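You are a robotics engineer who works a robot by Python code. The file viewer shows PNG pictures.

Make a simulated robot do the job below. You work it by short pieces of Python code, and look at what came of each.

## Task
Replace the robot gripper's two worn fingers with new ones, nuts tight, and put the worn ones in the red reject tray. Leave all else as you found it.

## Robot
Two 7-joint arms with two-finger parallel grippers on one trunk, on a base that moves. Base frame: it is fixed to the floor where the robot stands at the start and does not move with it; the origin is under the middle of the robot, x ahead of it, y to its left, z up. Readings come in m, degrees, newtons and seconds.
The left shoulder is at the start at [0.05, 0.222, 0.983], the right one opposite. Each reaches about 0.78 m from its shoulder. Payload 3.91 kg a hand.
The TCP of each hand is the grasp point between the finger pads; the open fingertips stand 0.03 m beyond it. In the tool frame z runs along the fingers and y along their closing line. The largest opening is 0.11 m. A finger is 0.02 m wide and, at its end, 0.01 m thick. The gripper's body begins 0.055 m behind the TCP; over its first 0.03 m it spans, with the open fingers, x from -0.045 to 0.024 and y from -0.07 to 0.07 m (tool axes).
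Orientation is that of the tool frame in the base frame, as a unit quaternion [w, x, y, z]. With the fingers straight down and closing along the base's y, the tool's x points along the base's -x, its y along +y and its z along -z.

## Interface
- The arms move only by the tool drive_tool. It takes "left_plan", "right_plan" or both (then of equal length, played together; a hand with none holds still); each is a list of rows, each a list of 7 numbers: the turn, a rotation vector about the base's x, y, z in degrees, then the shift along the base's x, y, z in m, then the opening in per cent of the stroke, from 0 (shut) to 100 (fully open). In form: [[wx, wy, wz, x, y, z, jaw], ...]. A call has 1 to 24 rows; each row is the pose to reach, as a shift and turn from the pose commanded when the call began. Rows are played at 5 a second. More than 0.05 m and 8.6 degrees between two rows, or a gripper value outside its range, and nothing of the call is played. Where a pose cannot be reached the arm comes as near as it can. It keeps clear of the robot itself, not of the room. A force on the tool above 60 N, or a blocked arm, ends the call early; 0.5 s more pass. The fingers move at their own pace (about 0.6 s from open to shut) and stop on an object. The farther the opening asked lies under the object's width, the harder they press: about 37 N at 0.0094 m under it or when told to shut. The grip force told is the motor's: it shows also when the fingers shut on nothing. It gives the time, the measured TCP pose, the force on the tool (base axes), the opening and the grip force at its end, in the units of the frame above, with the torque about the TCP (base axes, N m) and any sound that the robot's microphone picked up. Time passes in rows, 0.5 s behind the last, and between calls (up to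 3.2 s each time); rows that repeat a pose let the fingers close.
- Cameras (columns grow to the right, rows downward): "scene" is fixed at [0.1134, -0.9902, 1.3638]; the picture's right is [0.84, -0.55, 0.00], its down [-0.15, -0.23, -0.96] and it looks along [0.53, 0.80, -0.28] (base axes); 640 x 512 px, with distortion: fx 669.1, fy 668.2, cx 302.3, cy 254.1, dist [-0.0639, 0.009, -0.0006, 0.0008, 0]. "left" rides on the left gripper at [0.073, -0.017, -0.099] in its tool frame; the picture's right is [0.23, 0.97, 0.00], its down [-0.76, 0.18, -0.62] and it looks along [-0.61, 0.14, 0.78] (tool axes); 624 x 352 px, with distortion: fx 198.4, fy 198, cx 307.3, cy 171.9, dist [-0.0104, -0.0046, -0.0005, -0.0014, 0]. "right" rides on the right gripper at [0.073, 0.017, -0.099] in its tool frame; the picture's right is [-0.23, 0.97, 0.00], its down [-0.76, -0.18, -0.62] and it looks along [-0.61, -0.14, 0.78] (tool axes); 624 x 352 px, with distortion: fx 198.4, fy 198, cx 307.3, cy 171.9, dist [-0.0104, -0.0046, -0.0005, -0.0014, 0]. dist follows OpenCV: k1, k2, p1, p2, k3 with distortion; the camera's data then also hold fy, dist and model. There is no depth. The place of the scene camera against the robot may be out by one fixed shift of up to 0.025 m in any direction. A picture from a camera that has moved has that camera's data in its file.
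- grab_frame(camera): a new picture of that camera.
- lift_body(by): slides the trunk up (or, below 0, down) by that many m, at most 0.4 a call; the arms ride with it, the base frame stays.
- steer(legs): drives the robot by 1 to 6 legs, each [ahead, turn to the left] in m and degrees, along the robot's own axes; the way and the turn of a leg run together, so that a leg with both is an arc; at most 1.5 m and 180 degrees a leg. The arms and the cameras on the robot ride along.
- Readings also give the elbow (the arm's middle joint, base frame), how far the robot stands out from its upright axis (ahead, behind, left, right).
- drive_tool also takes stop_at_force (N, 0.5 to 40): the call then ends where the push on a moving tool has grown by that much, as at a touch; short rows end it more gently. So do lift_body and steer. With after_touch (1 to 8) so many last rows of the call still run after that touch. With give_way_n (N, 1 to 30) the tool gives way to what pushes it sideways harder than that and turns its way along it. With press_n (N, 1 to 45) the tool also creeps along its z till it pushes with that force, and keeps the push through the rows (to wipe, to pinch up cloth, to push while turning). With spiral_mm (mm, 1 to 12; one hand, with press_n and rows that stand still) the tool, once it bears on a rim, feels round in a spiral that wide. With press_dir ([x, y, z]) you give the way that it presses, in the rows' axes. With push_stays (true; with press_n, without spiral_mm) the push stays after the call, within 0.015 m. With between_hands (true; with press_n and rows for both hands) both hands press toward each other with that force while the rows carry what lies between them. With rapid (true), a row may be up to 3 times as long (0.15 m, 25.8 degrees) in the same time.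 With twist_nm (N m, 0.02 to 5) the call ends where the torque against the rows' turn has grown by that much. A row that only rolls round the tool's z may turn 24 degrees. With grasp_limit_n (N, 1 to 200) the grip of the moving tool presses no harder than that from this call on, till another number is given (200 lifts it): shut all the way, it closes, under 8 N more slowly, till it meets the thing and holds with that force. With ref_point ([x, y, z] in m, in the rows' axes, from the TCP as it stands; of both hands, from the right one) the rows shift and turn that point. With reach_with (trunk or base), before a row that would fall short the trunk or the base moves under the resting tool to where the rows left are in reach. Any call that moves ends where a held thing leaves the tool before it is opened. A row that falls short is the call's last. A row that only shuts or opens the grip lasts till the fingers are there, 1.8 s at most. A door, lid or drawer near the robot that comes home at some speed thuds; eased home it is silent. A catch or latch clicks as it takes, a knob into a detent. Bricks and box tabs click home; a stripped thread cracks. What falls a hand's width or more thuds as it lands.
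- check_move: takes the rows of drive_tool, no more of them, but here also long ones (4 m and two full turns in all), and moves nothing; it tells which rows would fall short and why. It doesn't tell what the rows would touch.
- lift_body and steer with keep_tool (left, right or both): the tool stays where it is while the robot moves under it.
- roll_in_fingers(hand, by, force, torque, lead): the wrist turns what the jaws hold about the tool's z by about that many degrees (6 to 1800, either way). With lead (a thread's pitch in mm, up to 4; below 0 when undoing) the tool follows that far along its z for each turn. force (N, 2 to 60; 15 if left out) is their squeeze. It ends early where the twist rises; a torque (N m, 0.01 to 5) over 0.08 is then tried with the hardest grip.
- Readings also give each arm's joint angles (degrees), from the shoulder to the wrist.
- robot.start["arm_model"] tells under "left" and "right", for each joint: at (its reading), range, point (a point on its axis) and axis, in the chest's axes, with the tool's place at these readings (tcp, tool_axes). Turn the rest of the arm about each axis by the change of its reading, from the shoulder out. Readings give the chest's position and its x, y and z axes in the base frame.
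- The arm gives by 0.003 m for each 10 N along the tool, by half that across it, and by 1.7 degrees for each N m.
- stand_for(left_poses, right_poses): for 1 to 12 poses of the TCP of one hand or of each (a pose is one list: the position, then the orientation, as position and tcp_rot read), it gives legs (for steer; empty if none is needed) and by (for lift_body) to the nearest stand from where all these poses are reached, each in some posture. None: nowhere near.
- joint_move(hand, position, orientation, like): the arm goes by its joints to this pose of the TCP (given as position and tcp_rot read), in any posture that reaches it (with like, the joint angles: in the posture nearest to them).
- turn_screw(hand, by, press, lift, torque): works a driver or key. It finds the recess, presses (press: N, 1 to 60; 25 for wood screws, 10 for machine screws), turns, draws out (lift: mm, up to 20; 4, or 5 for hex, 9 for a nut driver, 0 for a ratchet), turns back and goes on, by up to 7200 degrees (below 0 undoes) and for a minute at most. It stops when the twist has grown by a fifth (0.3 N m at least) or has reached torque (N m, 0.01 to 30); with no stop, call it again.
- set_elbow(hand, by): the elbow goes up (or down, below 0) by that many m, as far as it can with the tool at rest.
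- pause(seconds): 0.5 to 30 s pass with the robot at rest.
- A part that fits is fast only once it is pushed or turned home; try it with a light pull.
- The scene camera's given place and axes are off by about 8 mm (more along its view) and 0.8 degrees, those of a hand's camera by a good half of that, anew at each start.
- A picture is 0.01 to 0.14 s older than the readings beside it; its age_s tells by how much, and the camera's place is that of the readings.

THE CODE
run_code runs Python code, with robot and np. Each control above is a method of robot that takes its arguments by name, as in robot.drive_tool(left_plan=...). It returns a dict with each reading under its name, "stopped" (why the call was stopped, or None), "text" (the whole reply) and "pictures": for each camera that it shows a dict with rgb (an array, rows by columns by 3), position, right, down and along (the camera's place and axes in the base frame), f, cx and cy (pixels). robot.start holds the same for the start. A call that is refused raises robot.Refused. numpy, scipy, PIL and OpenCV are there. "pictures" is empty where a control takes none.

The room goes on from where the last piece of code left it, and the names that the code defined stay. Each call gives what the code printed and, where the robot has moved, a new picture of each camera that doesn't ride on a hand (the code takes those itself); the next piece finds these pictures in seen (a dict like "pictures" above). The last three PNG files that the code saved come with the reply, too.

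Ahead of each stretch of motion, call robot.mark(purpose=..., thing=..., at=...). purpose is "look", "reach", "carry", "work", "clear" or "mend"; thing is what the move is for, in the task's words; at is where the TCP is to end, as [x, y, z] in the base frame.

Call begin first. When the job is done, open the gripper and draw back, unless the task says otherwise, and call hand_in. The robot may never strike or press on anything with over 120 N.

Request:
begin()

```text
The code runs in /workdir/runs/start0.
t: 0.0
left_position: [0.391, 0.2753, 1.1133]
left_tcp_rot: [-0.001, -0.001, 1.0, -0.001]
left_ft_force: [-1.6, 1.1, -0.4]
left_ft_torque: [0.01, 0.02, 0.0]
left_opening: 0.1099
left_gripper_force: 0.0
left_joint angles: [147.9, 44.3, -113.1, 81.2, 127.3, -115.2, 37.0]
left_elbow: [0.1793, 0.4187, 1.1711]
right_position: [0.3884, -0.1083, 1.1659]
right_tcp_rot: [0.0, 0.0, 1.0, 0.001]
right_ft_force: [0.2, 0.0, 0.7]
right_ft_torque: [0.0, 0.0, 0.04]
right_opening: 0.1101
right_gripper_force: 0.1
right_joint angles: [145.9, 18.2, -105.2, 64.9, -42.3, 115.2, -129.4]
right_elbow: [0.2144, -0.2974, 1.2174]
trunk travel left (down, up): [-0.225, 0.257]
robot x, y, heading: [0.0015, -0.0002, -0.1]
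stands out: [0.438, 0.293, 0.487, 0.368]
chest position: [0.0003, -0.0005, 0.9839]
chest axes: [[1.0, 0.0, 0.0], [0.0, 1.0, 0.0], [0.0, 0.0, 1.0]]
at 0 s; pictures: scene
```

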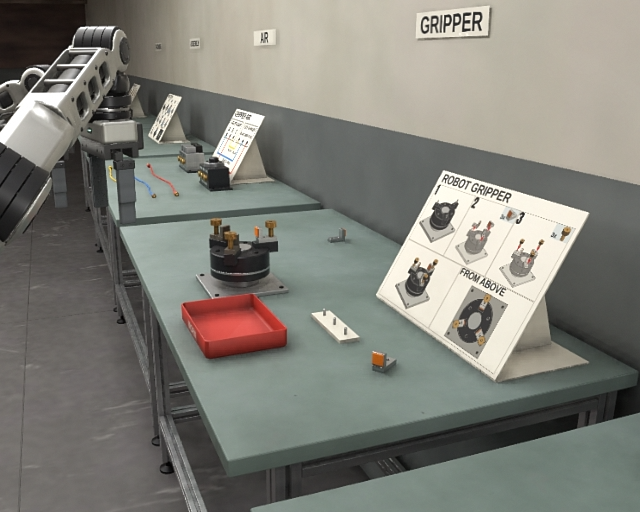

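```python
from PIL import Image
import cv2
print(robot.start.keys())
print(robot.start['arm_model'])
def save(p,name,scale=1,box=None):
    im=Image.fromarray(p['rgb'])
    if box: im=im.crop(box)
    if scale!=1: im=im.resize((int(im.width*scale),int(im.height*scale)),Image.LANCZOS)
    im.save(name)
P={}
for c in ['scene','left','right']:
    r=robot.grab_frame(camera=c)
    P[c]=r['pictures'][c]
    print(c,{k:v for k,v in P[c].items() if k!='rgb'})
save(P['scene'],'s.png',3,(360,150,620,400))
save(P['left'],'l.png',2);save(P['right'],'r.png',2)
```

```text
dict_keys(['stopped', 'text', 't', 'left_position', 'left_tcp_rot', 'left_ft_force', 'left_ft_torque', 'left_opening', 'left_gripper_force', 'left_joint angles', 'left_elbow', 'right_position', 'right_tcp_rot', 'right_ft_force', 'right_ft_torque', 'right_opening', 'right_gripper_force', 'right_joint angles', 'right_elbow', 'trunk travel left (down, up)', 'robot x, y, heading', 'stands out', 'chest position', 'chest axes', 'pictures', 'arm_model'])
{'left': {'at': [147.92, 44.25, -113.06, 81.16, 127.29, -115.17, 37.02], 'range': [[-66.0, 170.0], [-23.0, 147.0], [-147.0, 147.0], [2.0, 144.0], [-164.0, 164.0], [-115.0, 115.0], [-172.0, 172.0]], 'point': [[0.05, 0.1578, 0.0], [0.05, 0.2222, 0.0], [0.084, 0.2845, 0.0542], [0.1767, 0.4167, 0.1873], [0.2488, 0.3824, 0.2375], [0.3904, 0.2759, 0.3208], [0.3904, 0.2759, 0.2658]], 'axis': [[0.0, -1.0, 0.0], [-0.8474, 0.0, 0.531], [-0.3804, -0.6978, -0.6069], [0.6345, 0.2805, -0.7202], [-0.7233, 0.544, -0.4253], [-0.6012, -0.7991, 0.0002], [0.0001, 0.0002, 1.0]], 'slides': [False, False, False, False, False, False, False], 'tcp': [0.3904, 0.2758, 0.1308], 'tool_axes': [[-1.0, -0.0012, 0.0001], [-0.0012, 1.0, -0.0002], [-0.0001, -0.0002, -1.0]]}, 'right': {'at': [145.86, 18.24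, -105.2, 64.93, -42.32, 115.16, -129.39], 'range': [[-66.0, 170.0], [-23.0, 147.0], [-147.0, 147.0], [2.0, 144.0], [-164.0, 164.0], [-115.0, 115.0], [-172.0, 172.0]], 'point': [[0.05, -0.1578, 0.0], [0.05, -0.2222, 0.0], [0.0976, -0.2502, 0.0702], [0.2163, -0.2971, 0.236], [0.2758, -0.2462, 0.2887], [0.3886, -0.1096, 0.3722], [0.3886, -0.1096, 0.3172]], 'axis': [[0.0, -1.0, 0.0], [0.8277, 0.0, -0.5612], [0.5329, -0.3131, 0.7861], [-0.7527, 0.2489, 0.6095], [0.5759, 0.6975, 0.4264], [-0.7713, 0.6365, 0.0006], [0.0004, 0.0014, -1.0]], 'slides': [False, False, False, False, False, False, False], 'tcp': [0.3887, -0.1094, 0.1822], 'tool_axes': [[-1.0, 0.0024, -0.0004], [0.0024, 1.0, 0.0014], [0.0004, 0.0014, -1.0]]}}
scene {'position': array([ 0.1134, -0.9902,  1.3638]), 'right': array([ 0.8357, -0.5491,  0.    ]), 'down': array([-0.1515, -0.2306, -0.9612]), 'along': array([ 0.5278,  0.8033, -0.2759]), 'f': 669.1, 'cx': 302.3, 'cy': 254.1, 'fy': 668.2, 'dist': array([-0.0639,  0.009 , -0.0006,  0.0008,  0.    ]), 'model': 'radial', 'age_s': 0.037}
left {'position': array([0.3175, 0.2577, 1.2109]), 'right': array([-2.295e-01,  9.733e-01,  7.000e-04]), 'down': array([0.7625, 0.1793, 0.6216]), 'along': array([ 0.605 ,  0.1433, -0.7833]), 'f': 198.4, 'cx': 307.3, 'cy': 171.9, 'fy': 198.0, 'dist': array([-0.0104, -0.0046, -0.0005, -0.0014,  0.    ]), 'model': 'radial', 'age_s': 0.017}
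right {'position': array([ 0.3156, -0.0911,  1.2644]), 'right': array([ 2.300e-01,  9.732e-01, -3.000e-04]), 'down': array([ 0.7603, -0.1796,  0.6243]), 'along': array([ 0.6075, -0.1439, -0.7812]), 'f': 198.4, 'cx': 307.3, 'cy': 171.9, 'fy': 198.0, 'dist': array([-0.0104, -0.0046, -0.0005, -0.0014,  0.    ]), 'model': 'radial', 'age_s': 0.037}
at 0 s; pictures: s.png, l.png, r.png
```

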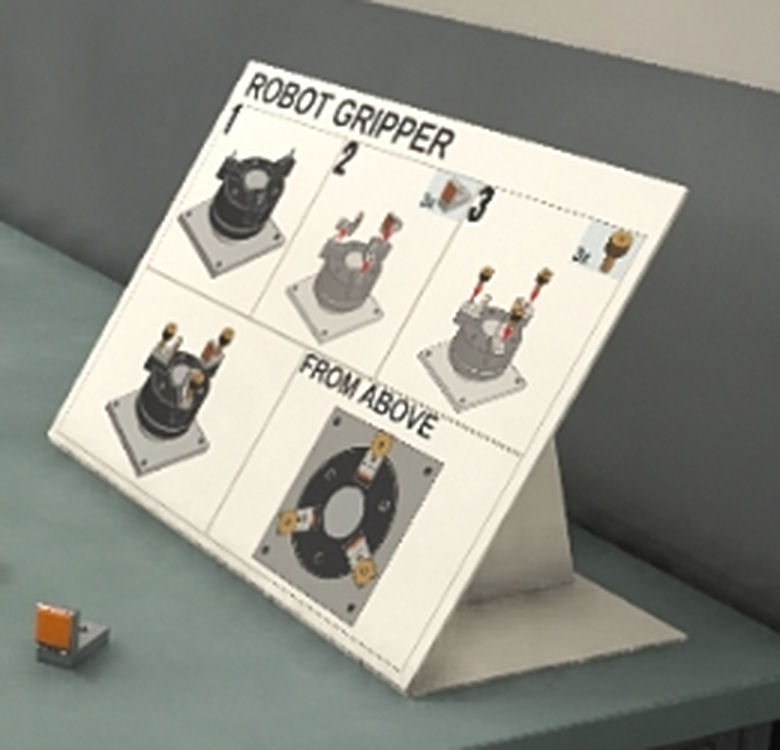

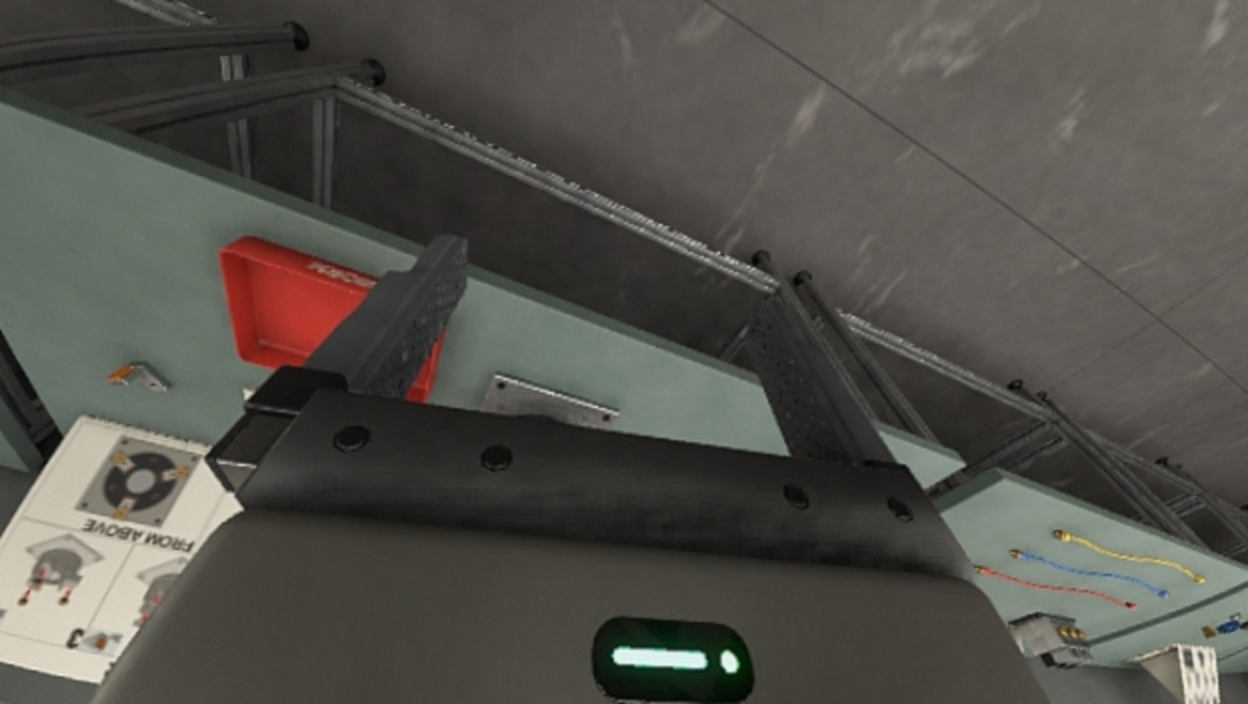

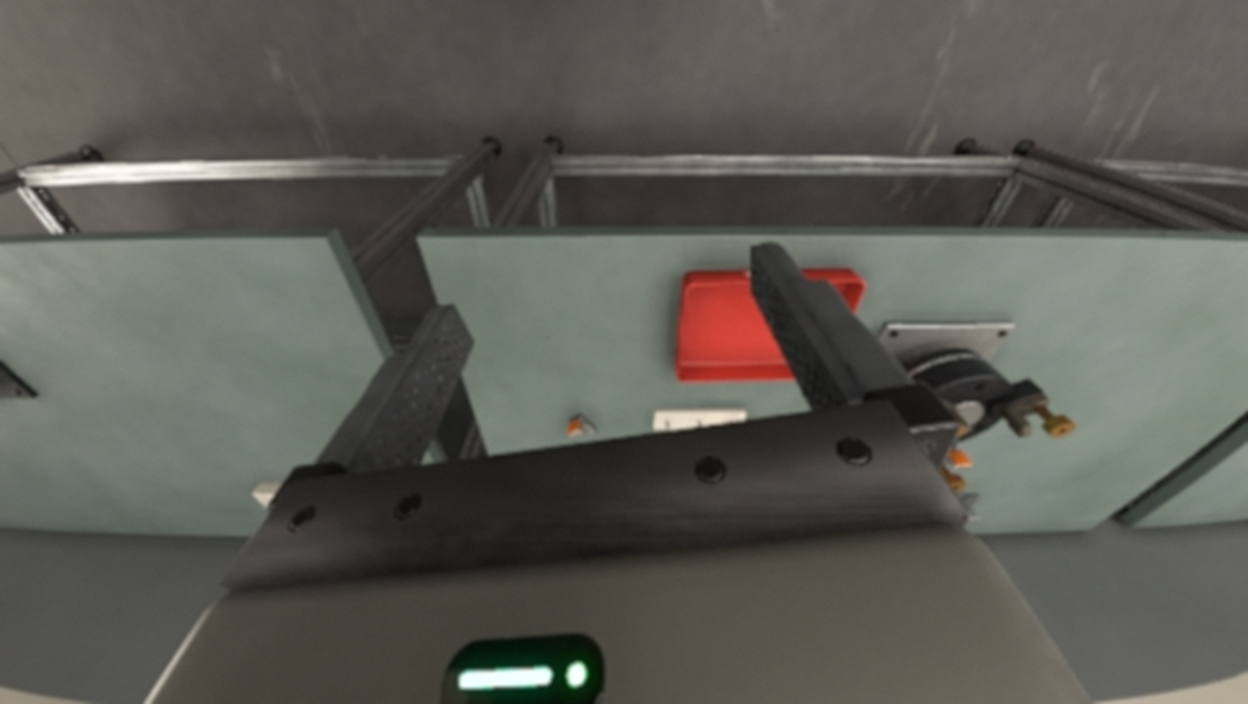

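```python
save(P['scene'],'s.png',8,(180,200,300,310))
save(P['scene'],'s2.png',8,(295,295,415,385))
save(P['scene'],'s3.png',10,(310,215,370,255))
```

```text
at 0 s; pictures: s.png, s2.png, s3.png
```

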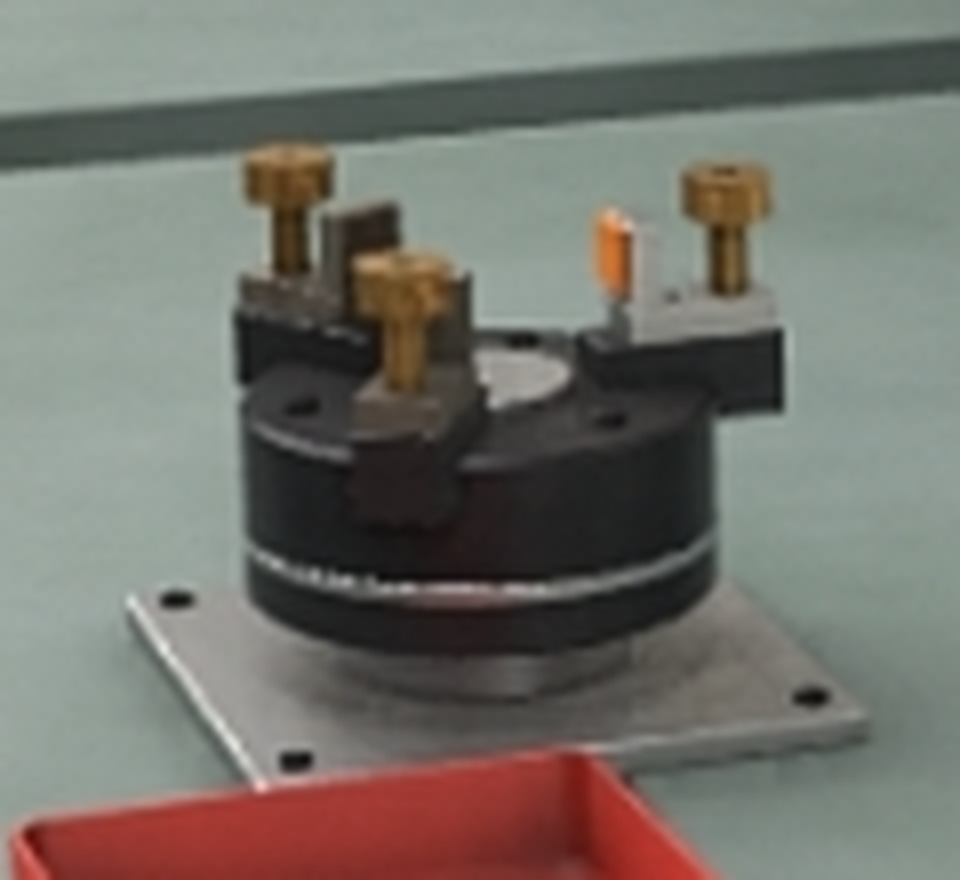

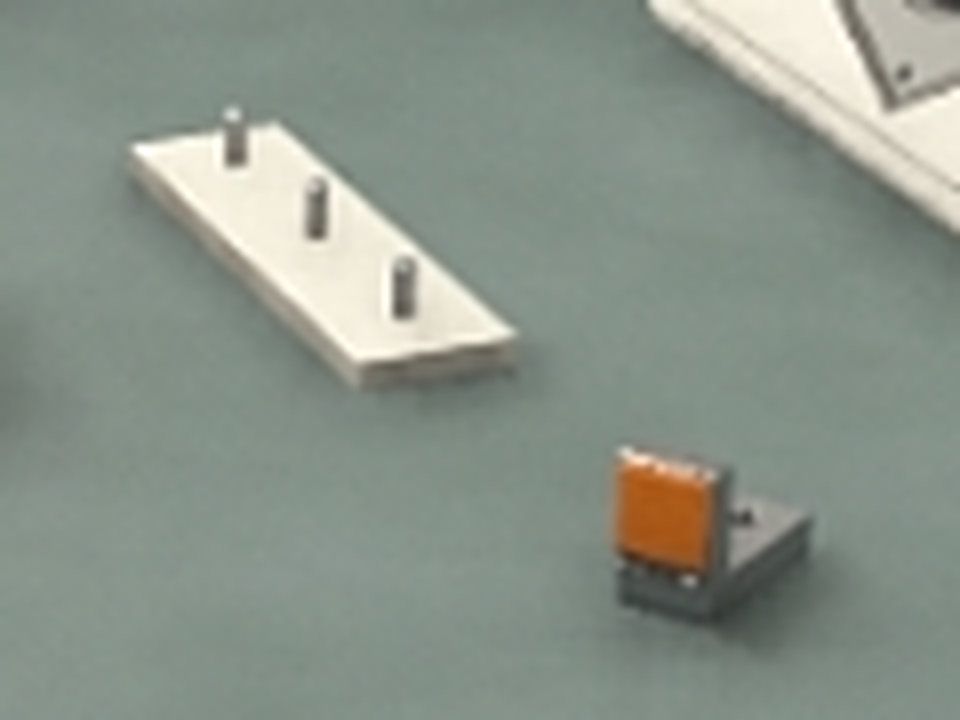

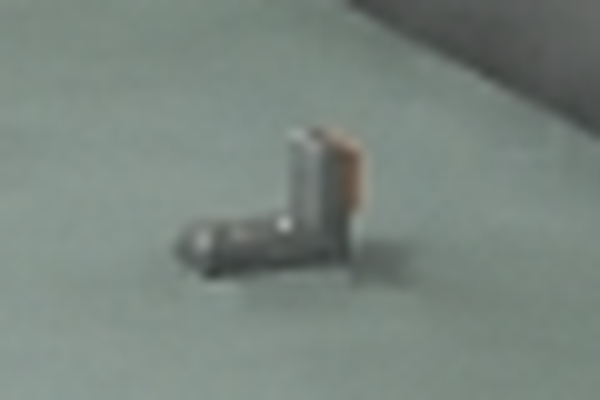

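```python
from scipy.spatial.transform import Rotation as Rot
def K(p): return np.array([[p['f'],0,p['cx']],[0,p['fy'],p['cy']],[0,0,1.]])
def Rc(p): return np.array([p['right'],p['down'],p['along']])
def ray(p,uv):
    x=cv2.undistortPoints(np.array([[uv]],float),K(p),np.array(p['dist'],float))[0,0]
    d=Rc(p).T@np.array([x[0],x[1],1]);return np.array(p['position'],float),d/np.linalg.norm(d)
def proj(p,X):
    X=np.atleast_2d(np.array(X,float))
    Y=(X-p['position'])@Rc(p).T
    return cv2.projectPoints(Y,np.zeros(3),np.zeros(3),K(p),np.array(p['dist'],float))[0][:,0]
def onz(p,uv,z):
    o,d=ray(p,uv);return o+d*(z-o[2])/d[2]
def tri(*obs):
    A=np.zeros((3,3));b=np.zeros(3);rs=[]
    for p,uv in obs:
        o,d=ray(p,uv);M=np.eye(3)-np.outer(d,d);A+=M;b+=M@o;rs.append((o,M))
    X=np.linalg.solve(A,b)
    return X,[round(float(np.linalg.norm(M@(X-o))),4) for o,M in rs]
def crop(p,name,box,s,grid=10):
    from PIL import ImageDraw
    a=p['rgb'][box[1]:box[3],box[0]:box[2]]
    im=Image.fromarray(cv2.resize(a,None,fx=s,fy=s,interpolation=cv2.INTER_CUBIC))
    d=ImageDraw.Draw(im)
    for u in range((box[0]//grid+1)*grid,box[2],grid):
        x=(u-box[0]+.5)*s; d.line([(x,0),(x,8)],fill=(255,255,0)); d.text((x+2,8),str(u),fill=(255,255,0))
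    for v in range((box[1]//grid+1)*grid,box[3],grid):
        y=(v-box[1]+.5)*s; d.line([(0,y),(8,y)],fill=(255,255,0)); d.text((10,y-5),str(v),fill=(255,255,0))
    im.save(name)
np.set_printoptions(precision=4,suppress=True)
crop(P['right'],'a.png',(420,140,560,270),8)
crop(P['right'],'b.png',(270,120,440,230),7)
crop(P['left'],'c.png',(0,100,330,340),4)
```

```text
at 0 s; pictures: a.png, b.png, c.png
```

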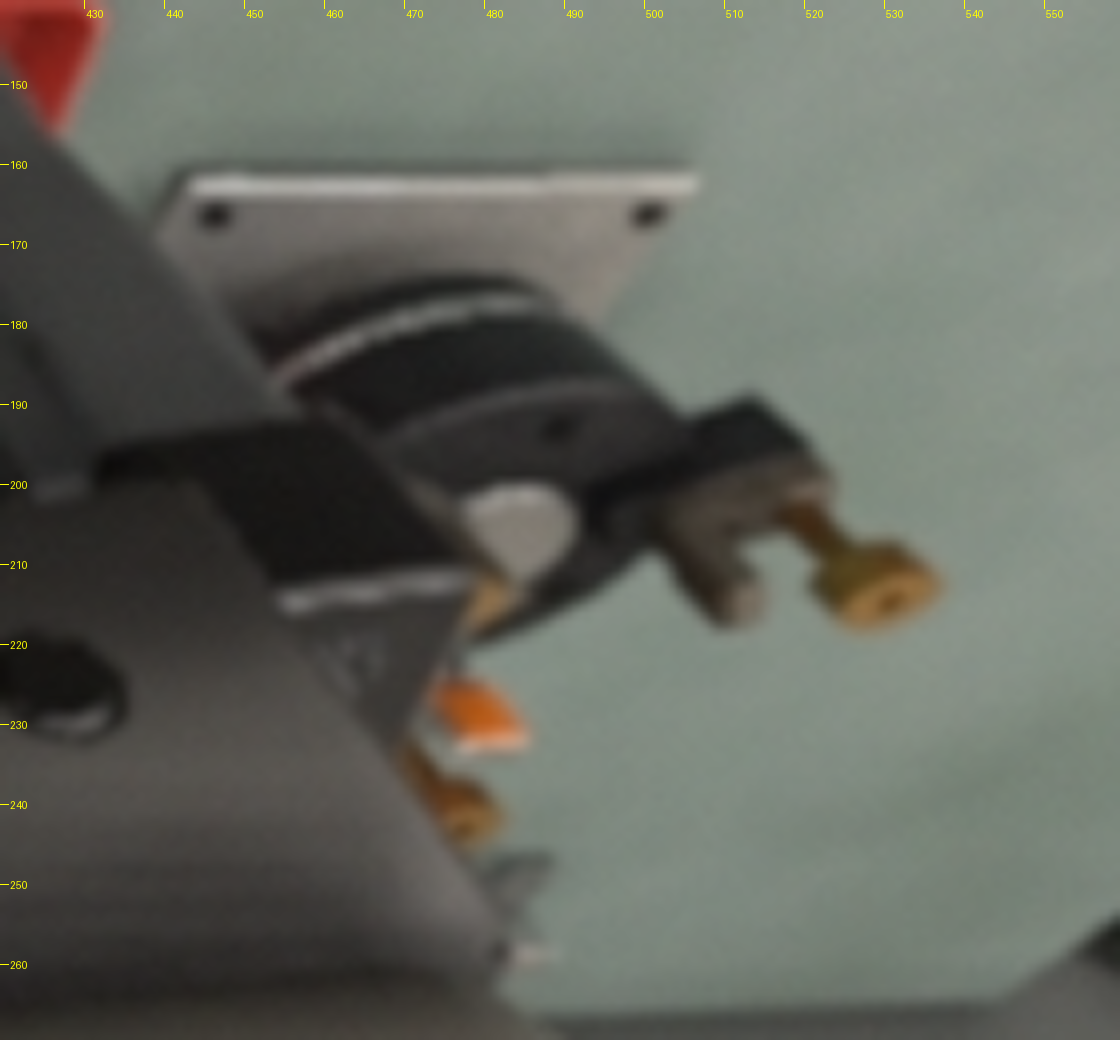

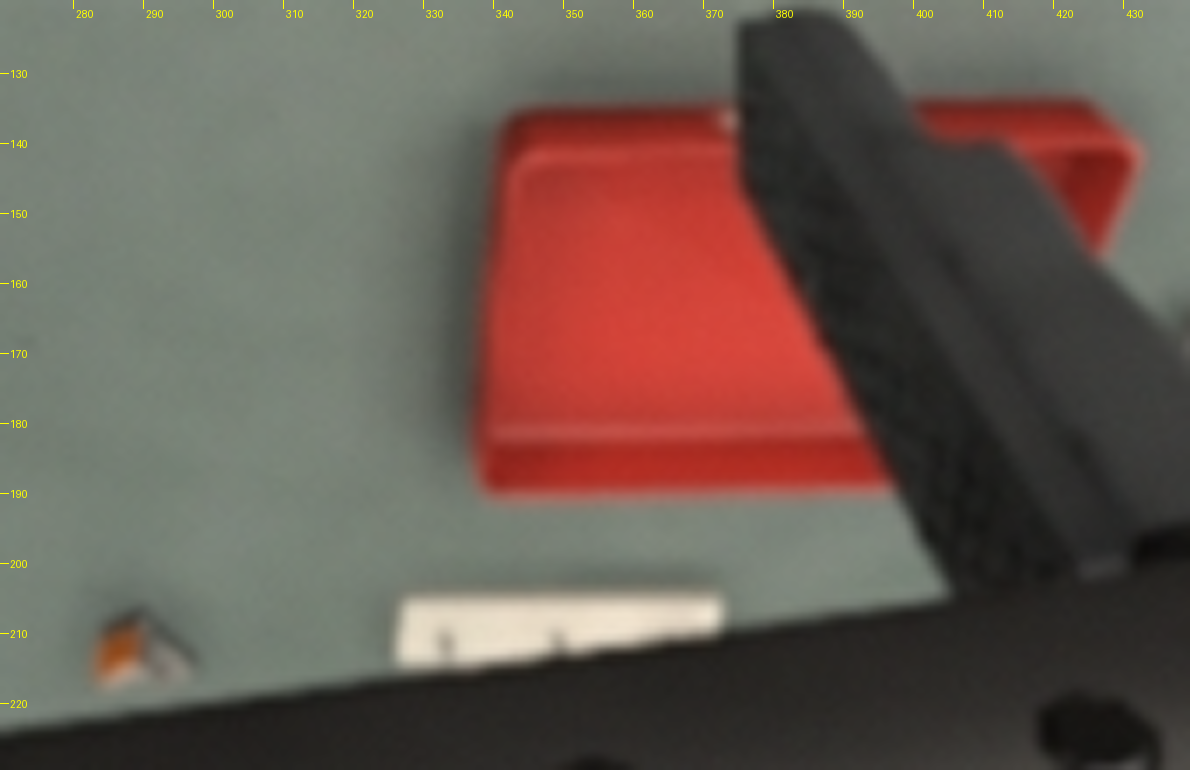

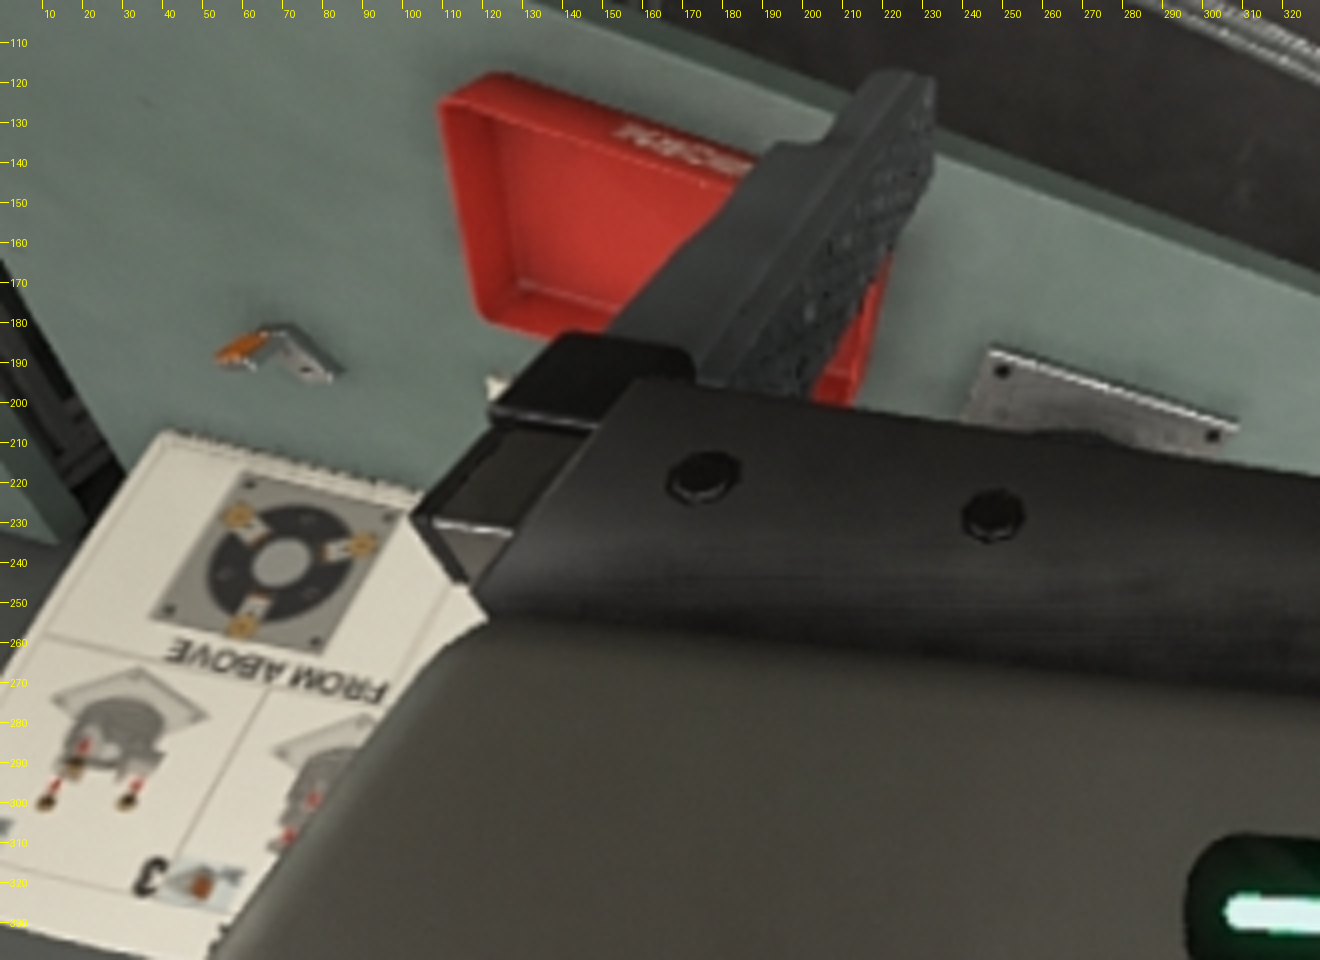

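```python
S,L,R=P['scene'],P['left'],P['right']
def sc(x,y,b=(180,200),s=8): return (b[0]+x/s-.5,b[1]+y/s-.5)
h1=[(S,sc(176,599)),(R,(500.5,166.2)),(L,(302.8,208.4))]
h2=[(S,sc(296,761)),(R,(446.3,166.3)),(L,(250,192))]
for n,h in [('h1',h1),('h2',h2)]:
    print(n,tri(*h),tri(*h[1:]),tri(*h[:2]))
print('nutA',tri((S,sc(289,154)),(R,(530.7,214.5))))
print('nutC',tri((S,sc(727,172)),(R,(477.3,243))))
b2=(295,295)
print('rackcorner',tri((S,sc(358,362,b2)),(R,(327,205)),(L,(121.5,194))))
print('rackcorner2',tri((S,sc(131,147,b2)),(R,(372.5,205))))
print('f1 pad',tri((S,sc(662,512,b2)),(R,(286,212.5)),(L,(59.5,186))))
for z in [0.85,0.86,0.87]:
    print(z,[onz(S,u,z) for u in [(228,462),(120,227),(333,209),(637,372),(338,240)]])
```

```text
h1 (array([0.7039, 0.3244, 0.8866]), [0.0206, 0.0185, 0.0182]) (array([0.7417, 0.3447, 0.8393]), [0.0047, 0.0047]) (array([0.6747, 0.2669, 0.9227]), [0.008, 0.008])
h2 (array([0.6755, 0.1909, 0.8847]), [0.0193, 0.0177, 0.0171]) (array([0.7053, 0.1965, 0.843 ]), [0.0038, 0.0038]) (array([0.653 , 0.1513, 0.9155]), [0.0077, 0.0077])
nutA (array([0.7067, 0.256 , 1.0377]), [0.0123, 0.0123])
nutC (array([0.8028, 0.1913, 1.0313]), [0.0135, 0.0135])
rackcorner (array([ 0.7593, -0.1204,  0.8772]), [0.0187, 0.0168, 0.0168])
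rackcorner2 (array([ 0.7681, -0.0114,  0.9012]), [0.011, 0.011])
f1 pad (array([ 0.7454, -0.2407,  0.893 ]), [0.0172, 0.0155, 0.0165])
0.85 [array([ 0.4576, -0.2849,  0.85  ]), array([0.7754, 1.0999, 0.85  ]), array([1.5169, 0.9423, 0.85  ]), array([ 1.1736, -0.4376,  0.85  ]), array([1.2704, 0.5754, 0.85  ])]
0.86 [array([ 0.4509, -0.2986,  0.86  ]), array([0.7625, 1.0592, 0.86  ]), array([1.4895, 0.9047, 0.86  ]), array([ 1.153 , -0.4484,  0.86  ]), array([1.2478, 0.5449, 0.86  ])]
0.87 [array([ 0.4442, -0.3123,  0.87  ]), array([0.7496, 1.0186, 0.87  ]), array([1.4622, 0.8671, 0.87  ]), array([ 1.1323, -0.4591,  0.87  ]), array([1.2253, 0.5144, 0.87  ])]
at 0 s; pictures: none, as the robot has not moved
```

```python
crop(S,'a.png',(170,280,300,370),8)
crop(S,'b.png',(200,360,520,490),4,20)
crop(R,'c.png',(140,60,320,150),6)
```

```text
at 0 s; pictures: a.png, b.png, c.png
```

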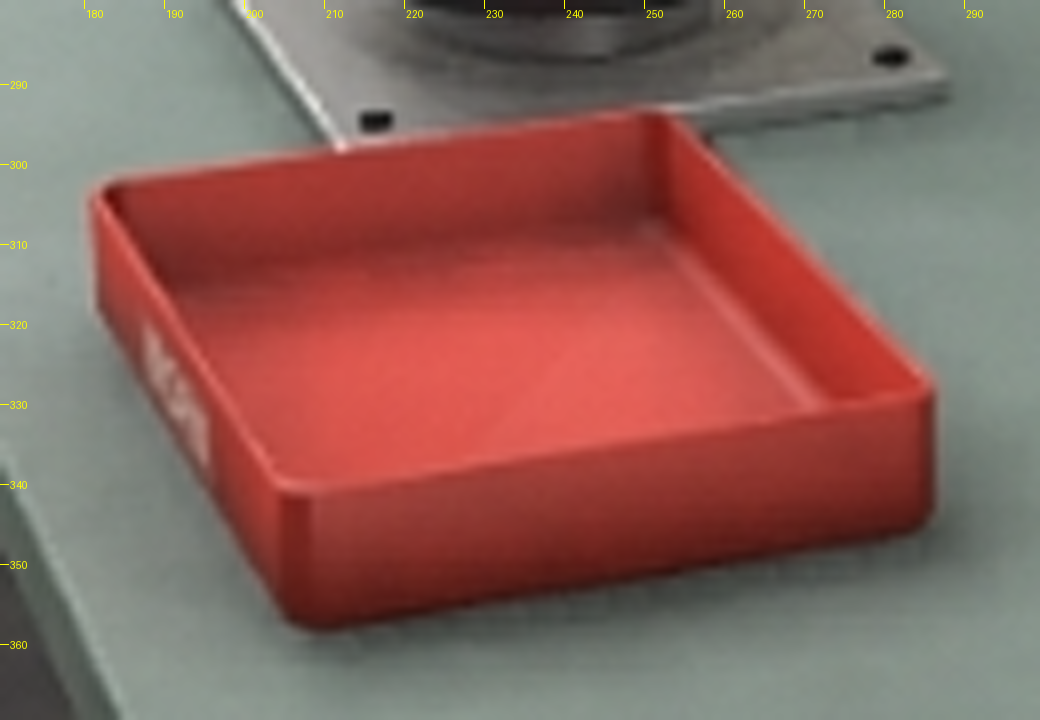

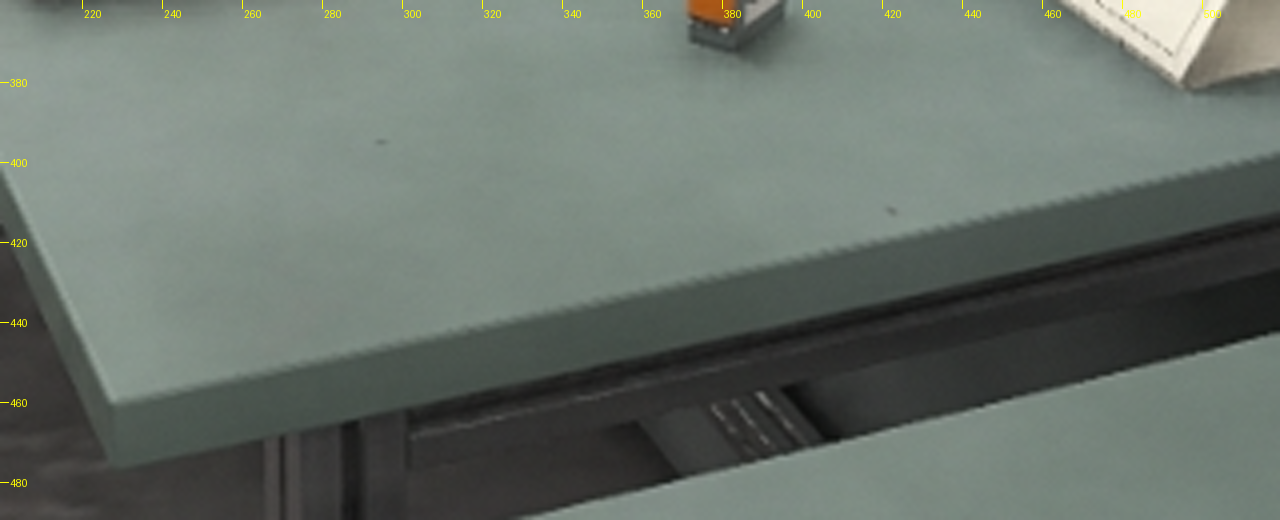

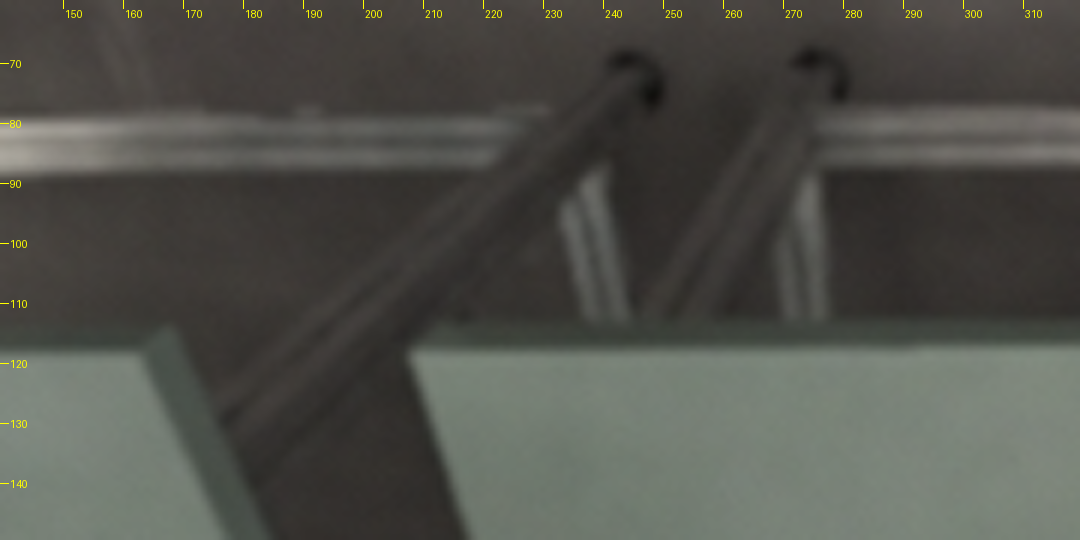

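```python
from scipy.optimize import least_squares
for c in P: P[c]['cam']=c
def corr(p,c):
    q=dict(p);R0=Rc(p);R1=Rot.from_rotvec(c[:3]).as_matrix()@R0
    q['right'],q['down'],q['along']=R1;q['position']=np.array(p['position'])+R0.T@c[3:6];return q
SIG={'scene':np.r_[[np.radians(.6)]*3,[.016]*3],'left':np.r_[[np.radians(.4)]*3,[.004]*3],'right':np.r_[[np.radians(.4)]*3,[.004]*3]}
def BA(obs,cons=None,sig=0.7):
    names=list(obs);X0=np.array([tri(*[o[:2] for o in obs[n]])[0] for n in names])
    cams=['scene','left','right']
    def un(x): return {c:x[6*i:6*i+6] for i,c in enumerate(cams)},dict(zip(names,x[18:].reshape(-1,3)))
    def f(x):
        C,X=un(x);r=[C[c]/SIG[c] for c in cams]
        for n in names:
            for o in obs[n]:
                p,uv=o[:2];s=o[2] if len(o)>2 else sig
                r.append((proj(corr(p,C[p['cam']]),X[n])[0]-uv)/s)
        if cons: r.append(np.array(cons(X),float))
        return np.concatenate(r)
    s=least_squares(f,np.r_[np.zeros(18),X0.ravel()],x_scale=0.01,loss='soft_l1',f_scale=2)
    C,X=un(s.x)
    for n in names: print(n,X[n],[np.round(proj(corr(o[0],C[o[0]['cam']]),X[n])[0]-o[1],1).tolist() for o in obs[n]])
    for c in cams: print(c,np.degrees(C[c][:3]),C[c][3:]*1000)
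    return C,X
obs0={'h1':h1,'h2':h2,
'nutA':[(S,sc(289,154)),(R,(530.7,214.5))],
'nutC':[(S,sc(727,172)),(R,(477.3,243))],
'rk1':[(S,sc(358,362,b2)),(R,(327,205)),(L,(121.5,194))],
'rk2':[(S,sc(131,147,b2)),(R,(372.5,205))],
'f1':[(S,sc(662,512,b2)),(R,(286,212.5)),(L,(59.5,186))],
'tc':[(S,(227.7,459.8)),(R,(207.5,117.5))],
'tr1':[(S,(205,340.5)),(R,(342.5,142.5)),(L,(110,125.3))],
'tr2':[(S,(181.5,303)),(R,(431.5,141))],
'tr3':[(S,(285.5,327.8)),(R,(338.7,189.5)),(L,(119.5,178.5))],
'brd':[(S,(495.5,381.5)),(L,(40,207.3))],
'f2':[(S,(310+33.5-.5,215+13.3-.5)),(R,(485,258.7),1.5)],
'speck':[(S,(294.7,395)),(L,(36,125),1.5)],
}
def cons0(X): return [(X['h1'][2]-X['h2'][2])/.0005,(X['rk1'][2]-X['rk2'][2])/.0005,(X['tr1'][2]-X['tr2'][2])/.0005,(X['tr1'][2]-X['tr3'][2])/.0005,(X['tc'][2]-X['brd'][2])/.002,(X['nutA'][2]-X['nutC'][2])/.001,(X['tc'][2]-X['speck'][2])/.001]
C,X=BA(obs0,cons0)
Sc=corr(S,C['scene'])
print('nutB',onz(Sc,sc(404,264),X['nutA'][2]))
zt=X['tc'][2]
print([onz(Sc,u,zt) for u in [(120,227),(333,209),(637,372),(338,240),(376,295)]])
```

```text
h1 [0.7253 0.3366 0.8539] [[-0.1, -0.0], [0.1, -0.0], [-0.2, 0.2]]
h2 [0.6931 0.1944 0.8539] [[-0.1, 0.2], [-0.2, -0.1], [0.2, 0.3]]
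nutA [0.7601 0.322  0.9841] [[-0.1, 0.0], [-0.0, 0.1]]
nutC [0.8529 0.2353 0.9841] [[0.1, -0.2], [-0.0, -0.3]]
rk1 [ 0.7746 -0.1305  0.8513] [[-0.1, 0.2], [0.1, 0.3], [-0.0, -0.0]]
rk2 [0.8053 0.005  0.8513] [[-0.1, 0.0], [-0.0, 0.2]]
f1 [ 0.759  -0.2548  0.8686] [[-0.0, 0.1], [0.1, -0.2], [-0.1, 0.2]]
tc [ 0.4407 -0.3424  0.8458] [[-0.2, -0.0], [-0.1, 0.4]]
tr1 [ 0.5479 -0.0595  0.8799] [[0.8, 0.1], [0.8, -0.3], [-0.2, -0.5]]
tr2 [0.587  0.1301 0.8798] [[0.0, -0.6], [-0.2, -0.2]]
tr3 [ 0.688  -0.088   0.8799] [[-0.2, 0.2], [-0.2, -0.1], [0.0, 0.5]]
brd [ 0.8908 -0.3892  0.8468] [[0.2, -0.2], [0.2, -0.7]]
f2 [1.2023 0.4308 0.8749] [[-0.0, 0.1], [0.1, 0.6]]
speck [ 0.6048 -0.2469  0.8458] [[-0.0, -0.0], [-0.1, 0.2]]
scene [ 0.8139 -0.1153 -0.1601] [ 12.6919  23.4672 -10.2686]
left [ 0.1014  0.0896 -0.5476] [-2.3926  1.7958 -3.4739]
right [-0.1057 -0.2196  0.4068] [ 3.805  -2.4085  1.5307]
nutB [0.7313 0.1964 0.9841]
[array([0.7236, 0.9021, 0.8458]), array([1.3915, 0.738 , 0.8458]), array([ 1.1088, -0.4991,  0.8458]), array([1.1786, 0.4214, 0.8458]), array([0.9864, 0.0236, 0.8458])]
at 0 s; pictures: none, as the robot has not moved
```

```python
Rr=corr(R,C['right']);Lc=corr(L,C['left'])
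tc=X['tc'];ang=np.radians(-12.8)
U=np.array([np.cos(ang),np.sin(ang),0]);V=np.array([-np.sin(ang),np.cos(ang),0])
def uv(p): d=np.array(p)-tc; return np.array([d@U,d@V,p[2]])
def xy(u,v,z): p=tc+u*U+v*V; p[2]=z; return p
print('feet',uv(onz(Rr,(275,73),0.01)),uv(onz(Rr,(483.5,74),0.01)),uv(onz(Rr,(512,74),0.01)),uv(onz(Sc,(166.5,468),0.01)),uv(onz(Lc,(186,36),0.01)))
for z in [.1,.15,.2,.25]: print('rail',z,uv(onz(Rr,(350,78),z)),uv(onz(Rr,(350,86),z)),uv(onz(Lc,(280,86),z)),uv(onz(Sc,(190,480),z)))
for n in ['nutA','nutC','f1','f2','rk1','rk2','tr1','tr2','tr3']: print(n,uv(X[n]))
def Rtool(yaw,tilt=0,tdir=None):
    # yaw: direction (deg) in which the hand camera looks (tool -x); tilt: fingers lean toward tdir
    R0=Rot.from_euler('z',yaw,degrees=True)*Rot.from_quat([0,1,0,0])
    if tilt:
        a=np.radians(yaw if tdir is None else tdir)
        R0=Rot.from_rotvec(np.radians(tilt)*np.array([np.sin(a),-np.cos(a),0]))*R0
    return R0
def q(Rm): x,y,z,w=Rm.as_quat(); return [w,x,y,z]
def fq(qq): return Rot.from_quat([qq[1],qq[2],qq[3],qq[0]])
print(Rtool(0,30).as_matrix())
for tilt in [0,20,45]:
    try: print(tilt,robot.stand_for(left_poses=[[1.195,0.427,0.885]+q(Rtool(-10,tilt))])['text'])
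    except Exception as e: print(e)
print(robot.stand_for(left_poses=[[.76,.322,1.0]+q(Rtool(-10)),[.7313,.196,1.0]+q(Rtool(-10))],right_poses=[[.7313,.196,1.0]+q(Rtool(47)),[.76,-.25,.88]+q(Rtool(47))])['text'])
```

```text
feet [0.0859 0.0325 0.01  ] [0.0835 1.2527 0.01  ] [0.08   1.4262 0.01  ] [0.0792 1.2389 0.01  ] [0.0803 0.0459 0.01  ]
rail 0.1 [0.0915 0.4518 0.1   ] [0.1331 0.4572 0.1   ] [0.0778 0.5592 0.1   ] [0.1192 1.0196 0.1   ]
rail 0.15 [0.0799 0.4419 0.15  ] [0.1197 0.4471 0.15  ] [0.063 0.559 0.15 ] [0.1076 0.9495 0.15  ]
rail 0.2 [0.0682 0.432  0.2   ] [0.1063 0.4369 0.2   ] [0.0482 0.5588 0.2   ] [0.096  0.8794 0.2   ]
rail 0.25 [0.0566 0.422  0.25  ] [0.0929 0.4267 0.25  ] [0.0333 0.5587 0.25  ] [0.0844 0.8094 0.25  ]
nutA [0.1643 0.7186 0.9841]
nutC [0.2739 0.6547 0.9841]
f1 [0.2909 0.1559 0.8686]
f2 [0.5713 0.9227 0.8749]
rk1 [0.2787 0.2807 0.8513]
rk2 [0.2785 0.4196 0.8513]
tr1 [0.0418 0.2996 0.8799]
tr2 [0.0379 0.4932 0.8798]
tr3 [0.1847 0.3029 0.8799]
[[-0.866  0.     0.5  ]
 [ 0.     1.     0.   ]
 [-0.5    0.    -0.866]]
0 legs: None
by: None
20 legs: [[0.0, 54.5], [0.6452, 0.0], [0.0, -144.5]]
by: 0.1
45 legs: [[0.0, 54.5], [0.6452, 0.0], [0.0, -144.5]]
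by: 0.0
legs: [[0.0, 36.9], [0.375, 0.0], [0.0, -36.9]]
by: 0.1
at 0 s; pictures: scene
```

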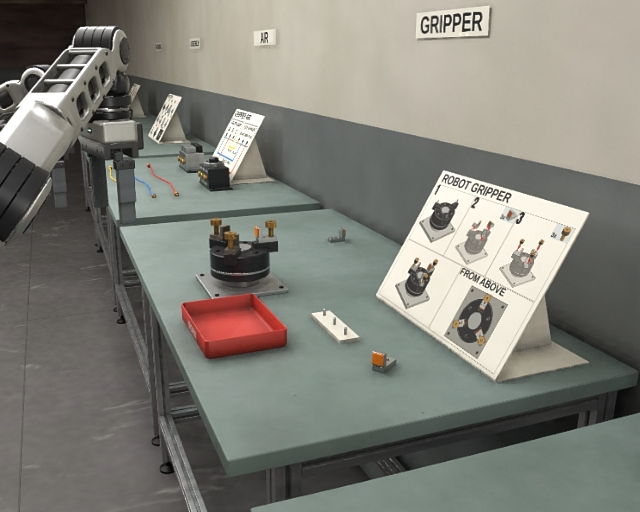

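```python
import time
def endpose(legs,st=(0.0015,-0.0002,-0.1)):
    x,y,h=st;h=np.radians(h)
    for a,t in legs:
        t=np.radians(t)
        if abs(t)<1e-6: x+=a*np.cos(h);y+=a*np.sin(h)
        else: r=a/t;x+=r*(np.sin(h+t)-np.sin(h));y+=-r*(np.cos(h+t)-np.cos(h))
        h+=t
    return x,y,np.degrees(h)
t0=time.time()
for u in [0.36,0.40,0.44,0.48,0.52,0.55]:
  for v in [0.7,0.92]:
    r=robot.stand_for(left_poses=[list(xy(u,v,0.95))+q(Rtool(-10,0))])
    if r['legs'] is None: print(u,v,None);continue
    e=endpose(r['legs']);print(u,v,np.round(e,3),uv([e[0],e[1],0]),r['by'],round(time.time()-t0))
```

```text
0.36 0.7 [  0.302   0.224 -60.1  ] [-0.2611  0.522   0.    ] 0.0 1
0.36 0.92 [  0.377   0.524 -60.1  ] [-0.2541  0.8312  0.    ] 0.0 2
0.4 0.7 [  0.302   0.224 -60.1  ] [-0.2611  0.522   0.    ] 0.1 3
0.4 0.92 [  0.377   0.524 -60.1  ] [-0.2541  0.8312  0.    ] 0.1 4
0.44 0.7 [  0.302   0.224 -60.1  ] [-0.2611  0.522   0.    ] 0.1 4
0.44 0.92 [  0.377   0.524 -90.1  ] [-0.2541  0.8312  0.    ] 0.1 5
0.48 0.7 [  0.302   0.224 -60.1  ] [-0.2611  0.522   0.    ] 0.1 5
0.48 0.92 [  0.377   0.524 -90.1  ] [-0.2541  0.8312  0.    ] 0.1 6
0.52 0.7 None
0.52 0.92 [  0.377   0.524 -90.1  ] [-0.2541  0.8312  0.    ] 0.2 7
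0.55 0.7 None
0.55 0.92 None
at 0 s; pictures: scene
```

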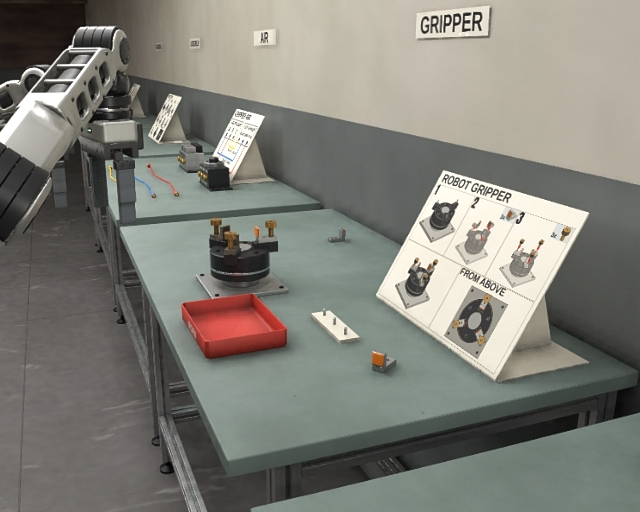

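```python
W=xy(-0.272,0.57,0);print(W)
d=W[:2]-np.array([0.0015,-0.0002]);a=np.degrees(np.arctan2(d[1],d[0]))
legs=[[0,a+0.1],[float(np.linalg.norm(d)),0],[0,-12.8-a]]
print(legs)
robot.mark(purpose='reach',thing="nut of the first worn finger",at=list(xy(0.118,0.845,1.113)))
r=robot.steer(legs=legs);print(r['text'])
r=robot.lift_body(by=0.18,keep_tool='both');print(r['text'])
PICS={}
def snap(c,key=None):
    p=robot.grab_frame(camera=c);pp=p['pictures'][c];pp['cam']=c
    if c!='scene':
        pp['tcp']=np.array(p.get(c+'_position',r[c+'_position']));pp['rot']=p.get(c+'_tcp_rot',r[c+'_tcp_rot'])
    if key: PICS[key]=pp
    return pp
save(snap('left','L1'),'l.png',2);save(snap('right','R1'),'r.png',2)
print(uv(np.r_[r['robot x, y, heading'][:2],0]))
```

```text
[0.3018 0.2737 0.    ]
[[0, np.float64(42.46923210933166)], [0.4064114891670072, 0], [0, np.float64(-55.16923210933166)]]
t: 7.0
left_position: [0.7361, 0.4617, 1.1141]
left_tcp_rot: [0.001, 0.109, 0.994, 0.001]
left_ft_force: [-0.3, -0.2, 0.5]
left_ft_torque: [-0.03, -0.01, -0.01]
left_opening: 0.1099
left_gripper_force: 0.1
left_joint angles: [147.8, 44.3, -112.9, 81.2, 127.2, -115.3, 37.1]
left_elbow: [0.56, 0.6443, 1.1677]
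right_position: [0.6508, 0.0854, 1.1649]
right_tcp_rot: [0.0, 0.112, 0.994, 0.001]
right_ft_force: [-0.1, 0.3, -0.1]
right_ft_torque: [-0.01, 0.01, 0.0]
right_opening: 0.1101
right_gripper_force: 0.0
right_joint angles: [145.8, 18.3, -105.1, 65.0, -42.4, 115.2, -129.4]
right_elbow: [0.441, -0.0593, 1.2186]
trunk travel left (down, up): [-0.225, 0.257]
robot x, y, heading: [0.2927, 0.2782, -12.7]
stands out: [0.438, 0.293, 0.488, 0.368]
chest position: [0.2957, 0.2769, 0.9836]
chest axes: [[0.9757, -0.219, 0.0001], [0.219, 0.9757, -0.0002], [0.0, 0.0002, 1.0]]
t: 10.3
left_position: [0.7369, 0.4601, 1.1124]
left_tcp_rot: [0.001, 0.109, 0.994, 0.001]
left_ft_force: [-0.3, 0.0, 1.3]
left_ft_torque: [0.01, 0.0, -0.01]
left_opening: 0.1099
left_gripper_force: 0.0
left_joint angles: [137.0, 58.3, -121.0, 109.3, 115.1, -92.7, 45.1]
left_elbow: [0.5678, 0.6926, 1.2791]
right_position: [0.6507, 0.0837, 1.1648]
right_tcp_rot: [0.0, 0.112, 0.994, 0.001]
right_ft_force: [-0.6, -0.3, 0.1]
right_ft_torque: [0.01, 0.01, 0.01]
right_opening: 0.1101
right_gripper_force: 0.0
right_joint angles: [136.4, 30.4, -111.6, 100.6, -50.9, 88.2, -118.0]
right_elbow: [0.4498, -0.1226, 1.3524]
trunk travel left (down, up): [-0.405, 0.077]
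robot x, y, heading: [0.2926, 0.2781, -12.8]
stands out: [0.438, 0.293, 0.538, 0.424]
chest position: [0.2947, 0.2769, 1.1612]
chest axes: [[0.9757, -0.2193, 0.0], [0.2193, 0.9757, 0.0], [0.0, 0.0, 1.0]]
[-0.2819  0.5723  0.    ]
at 10 s; pictures: scene, l.png, r.png
```

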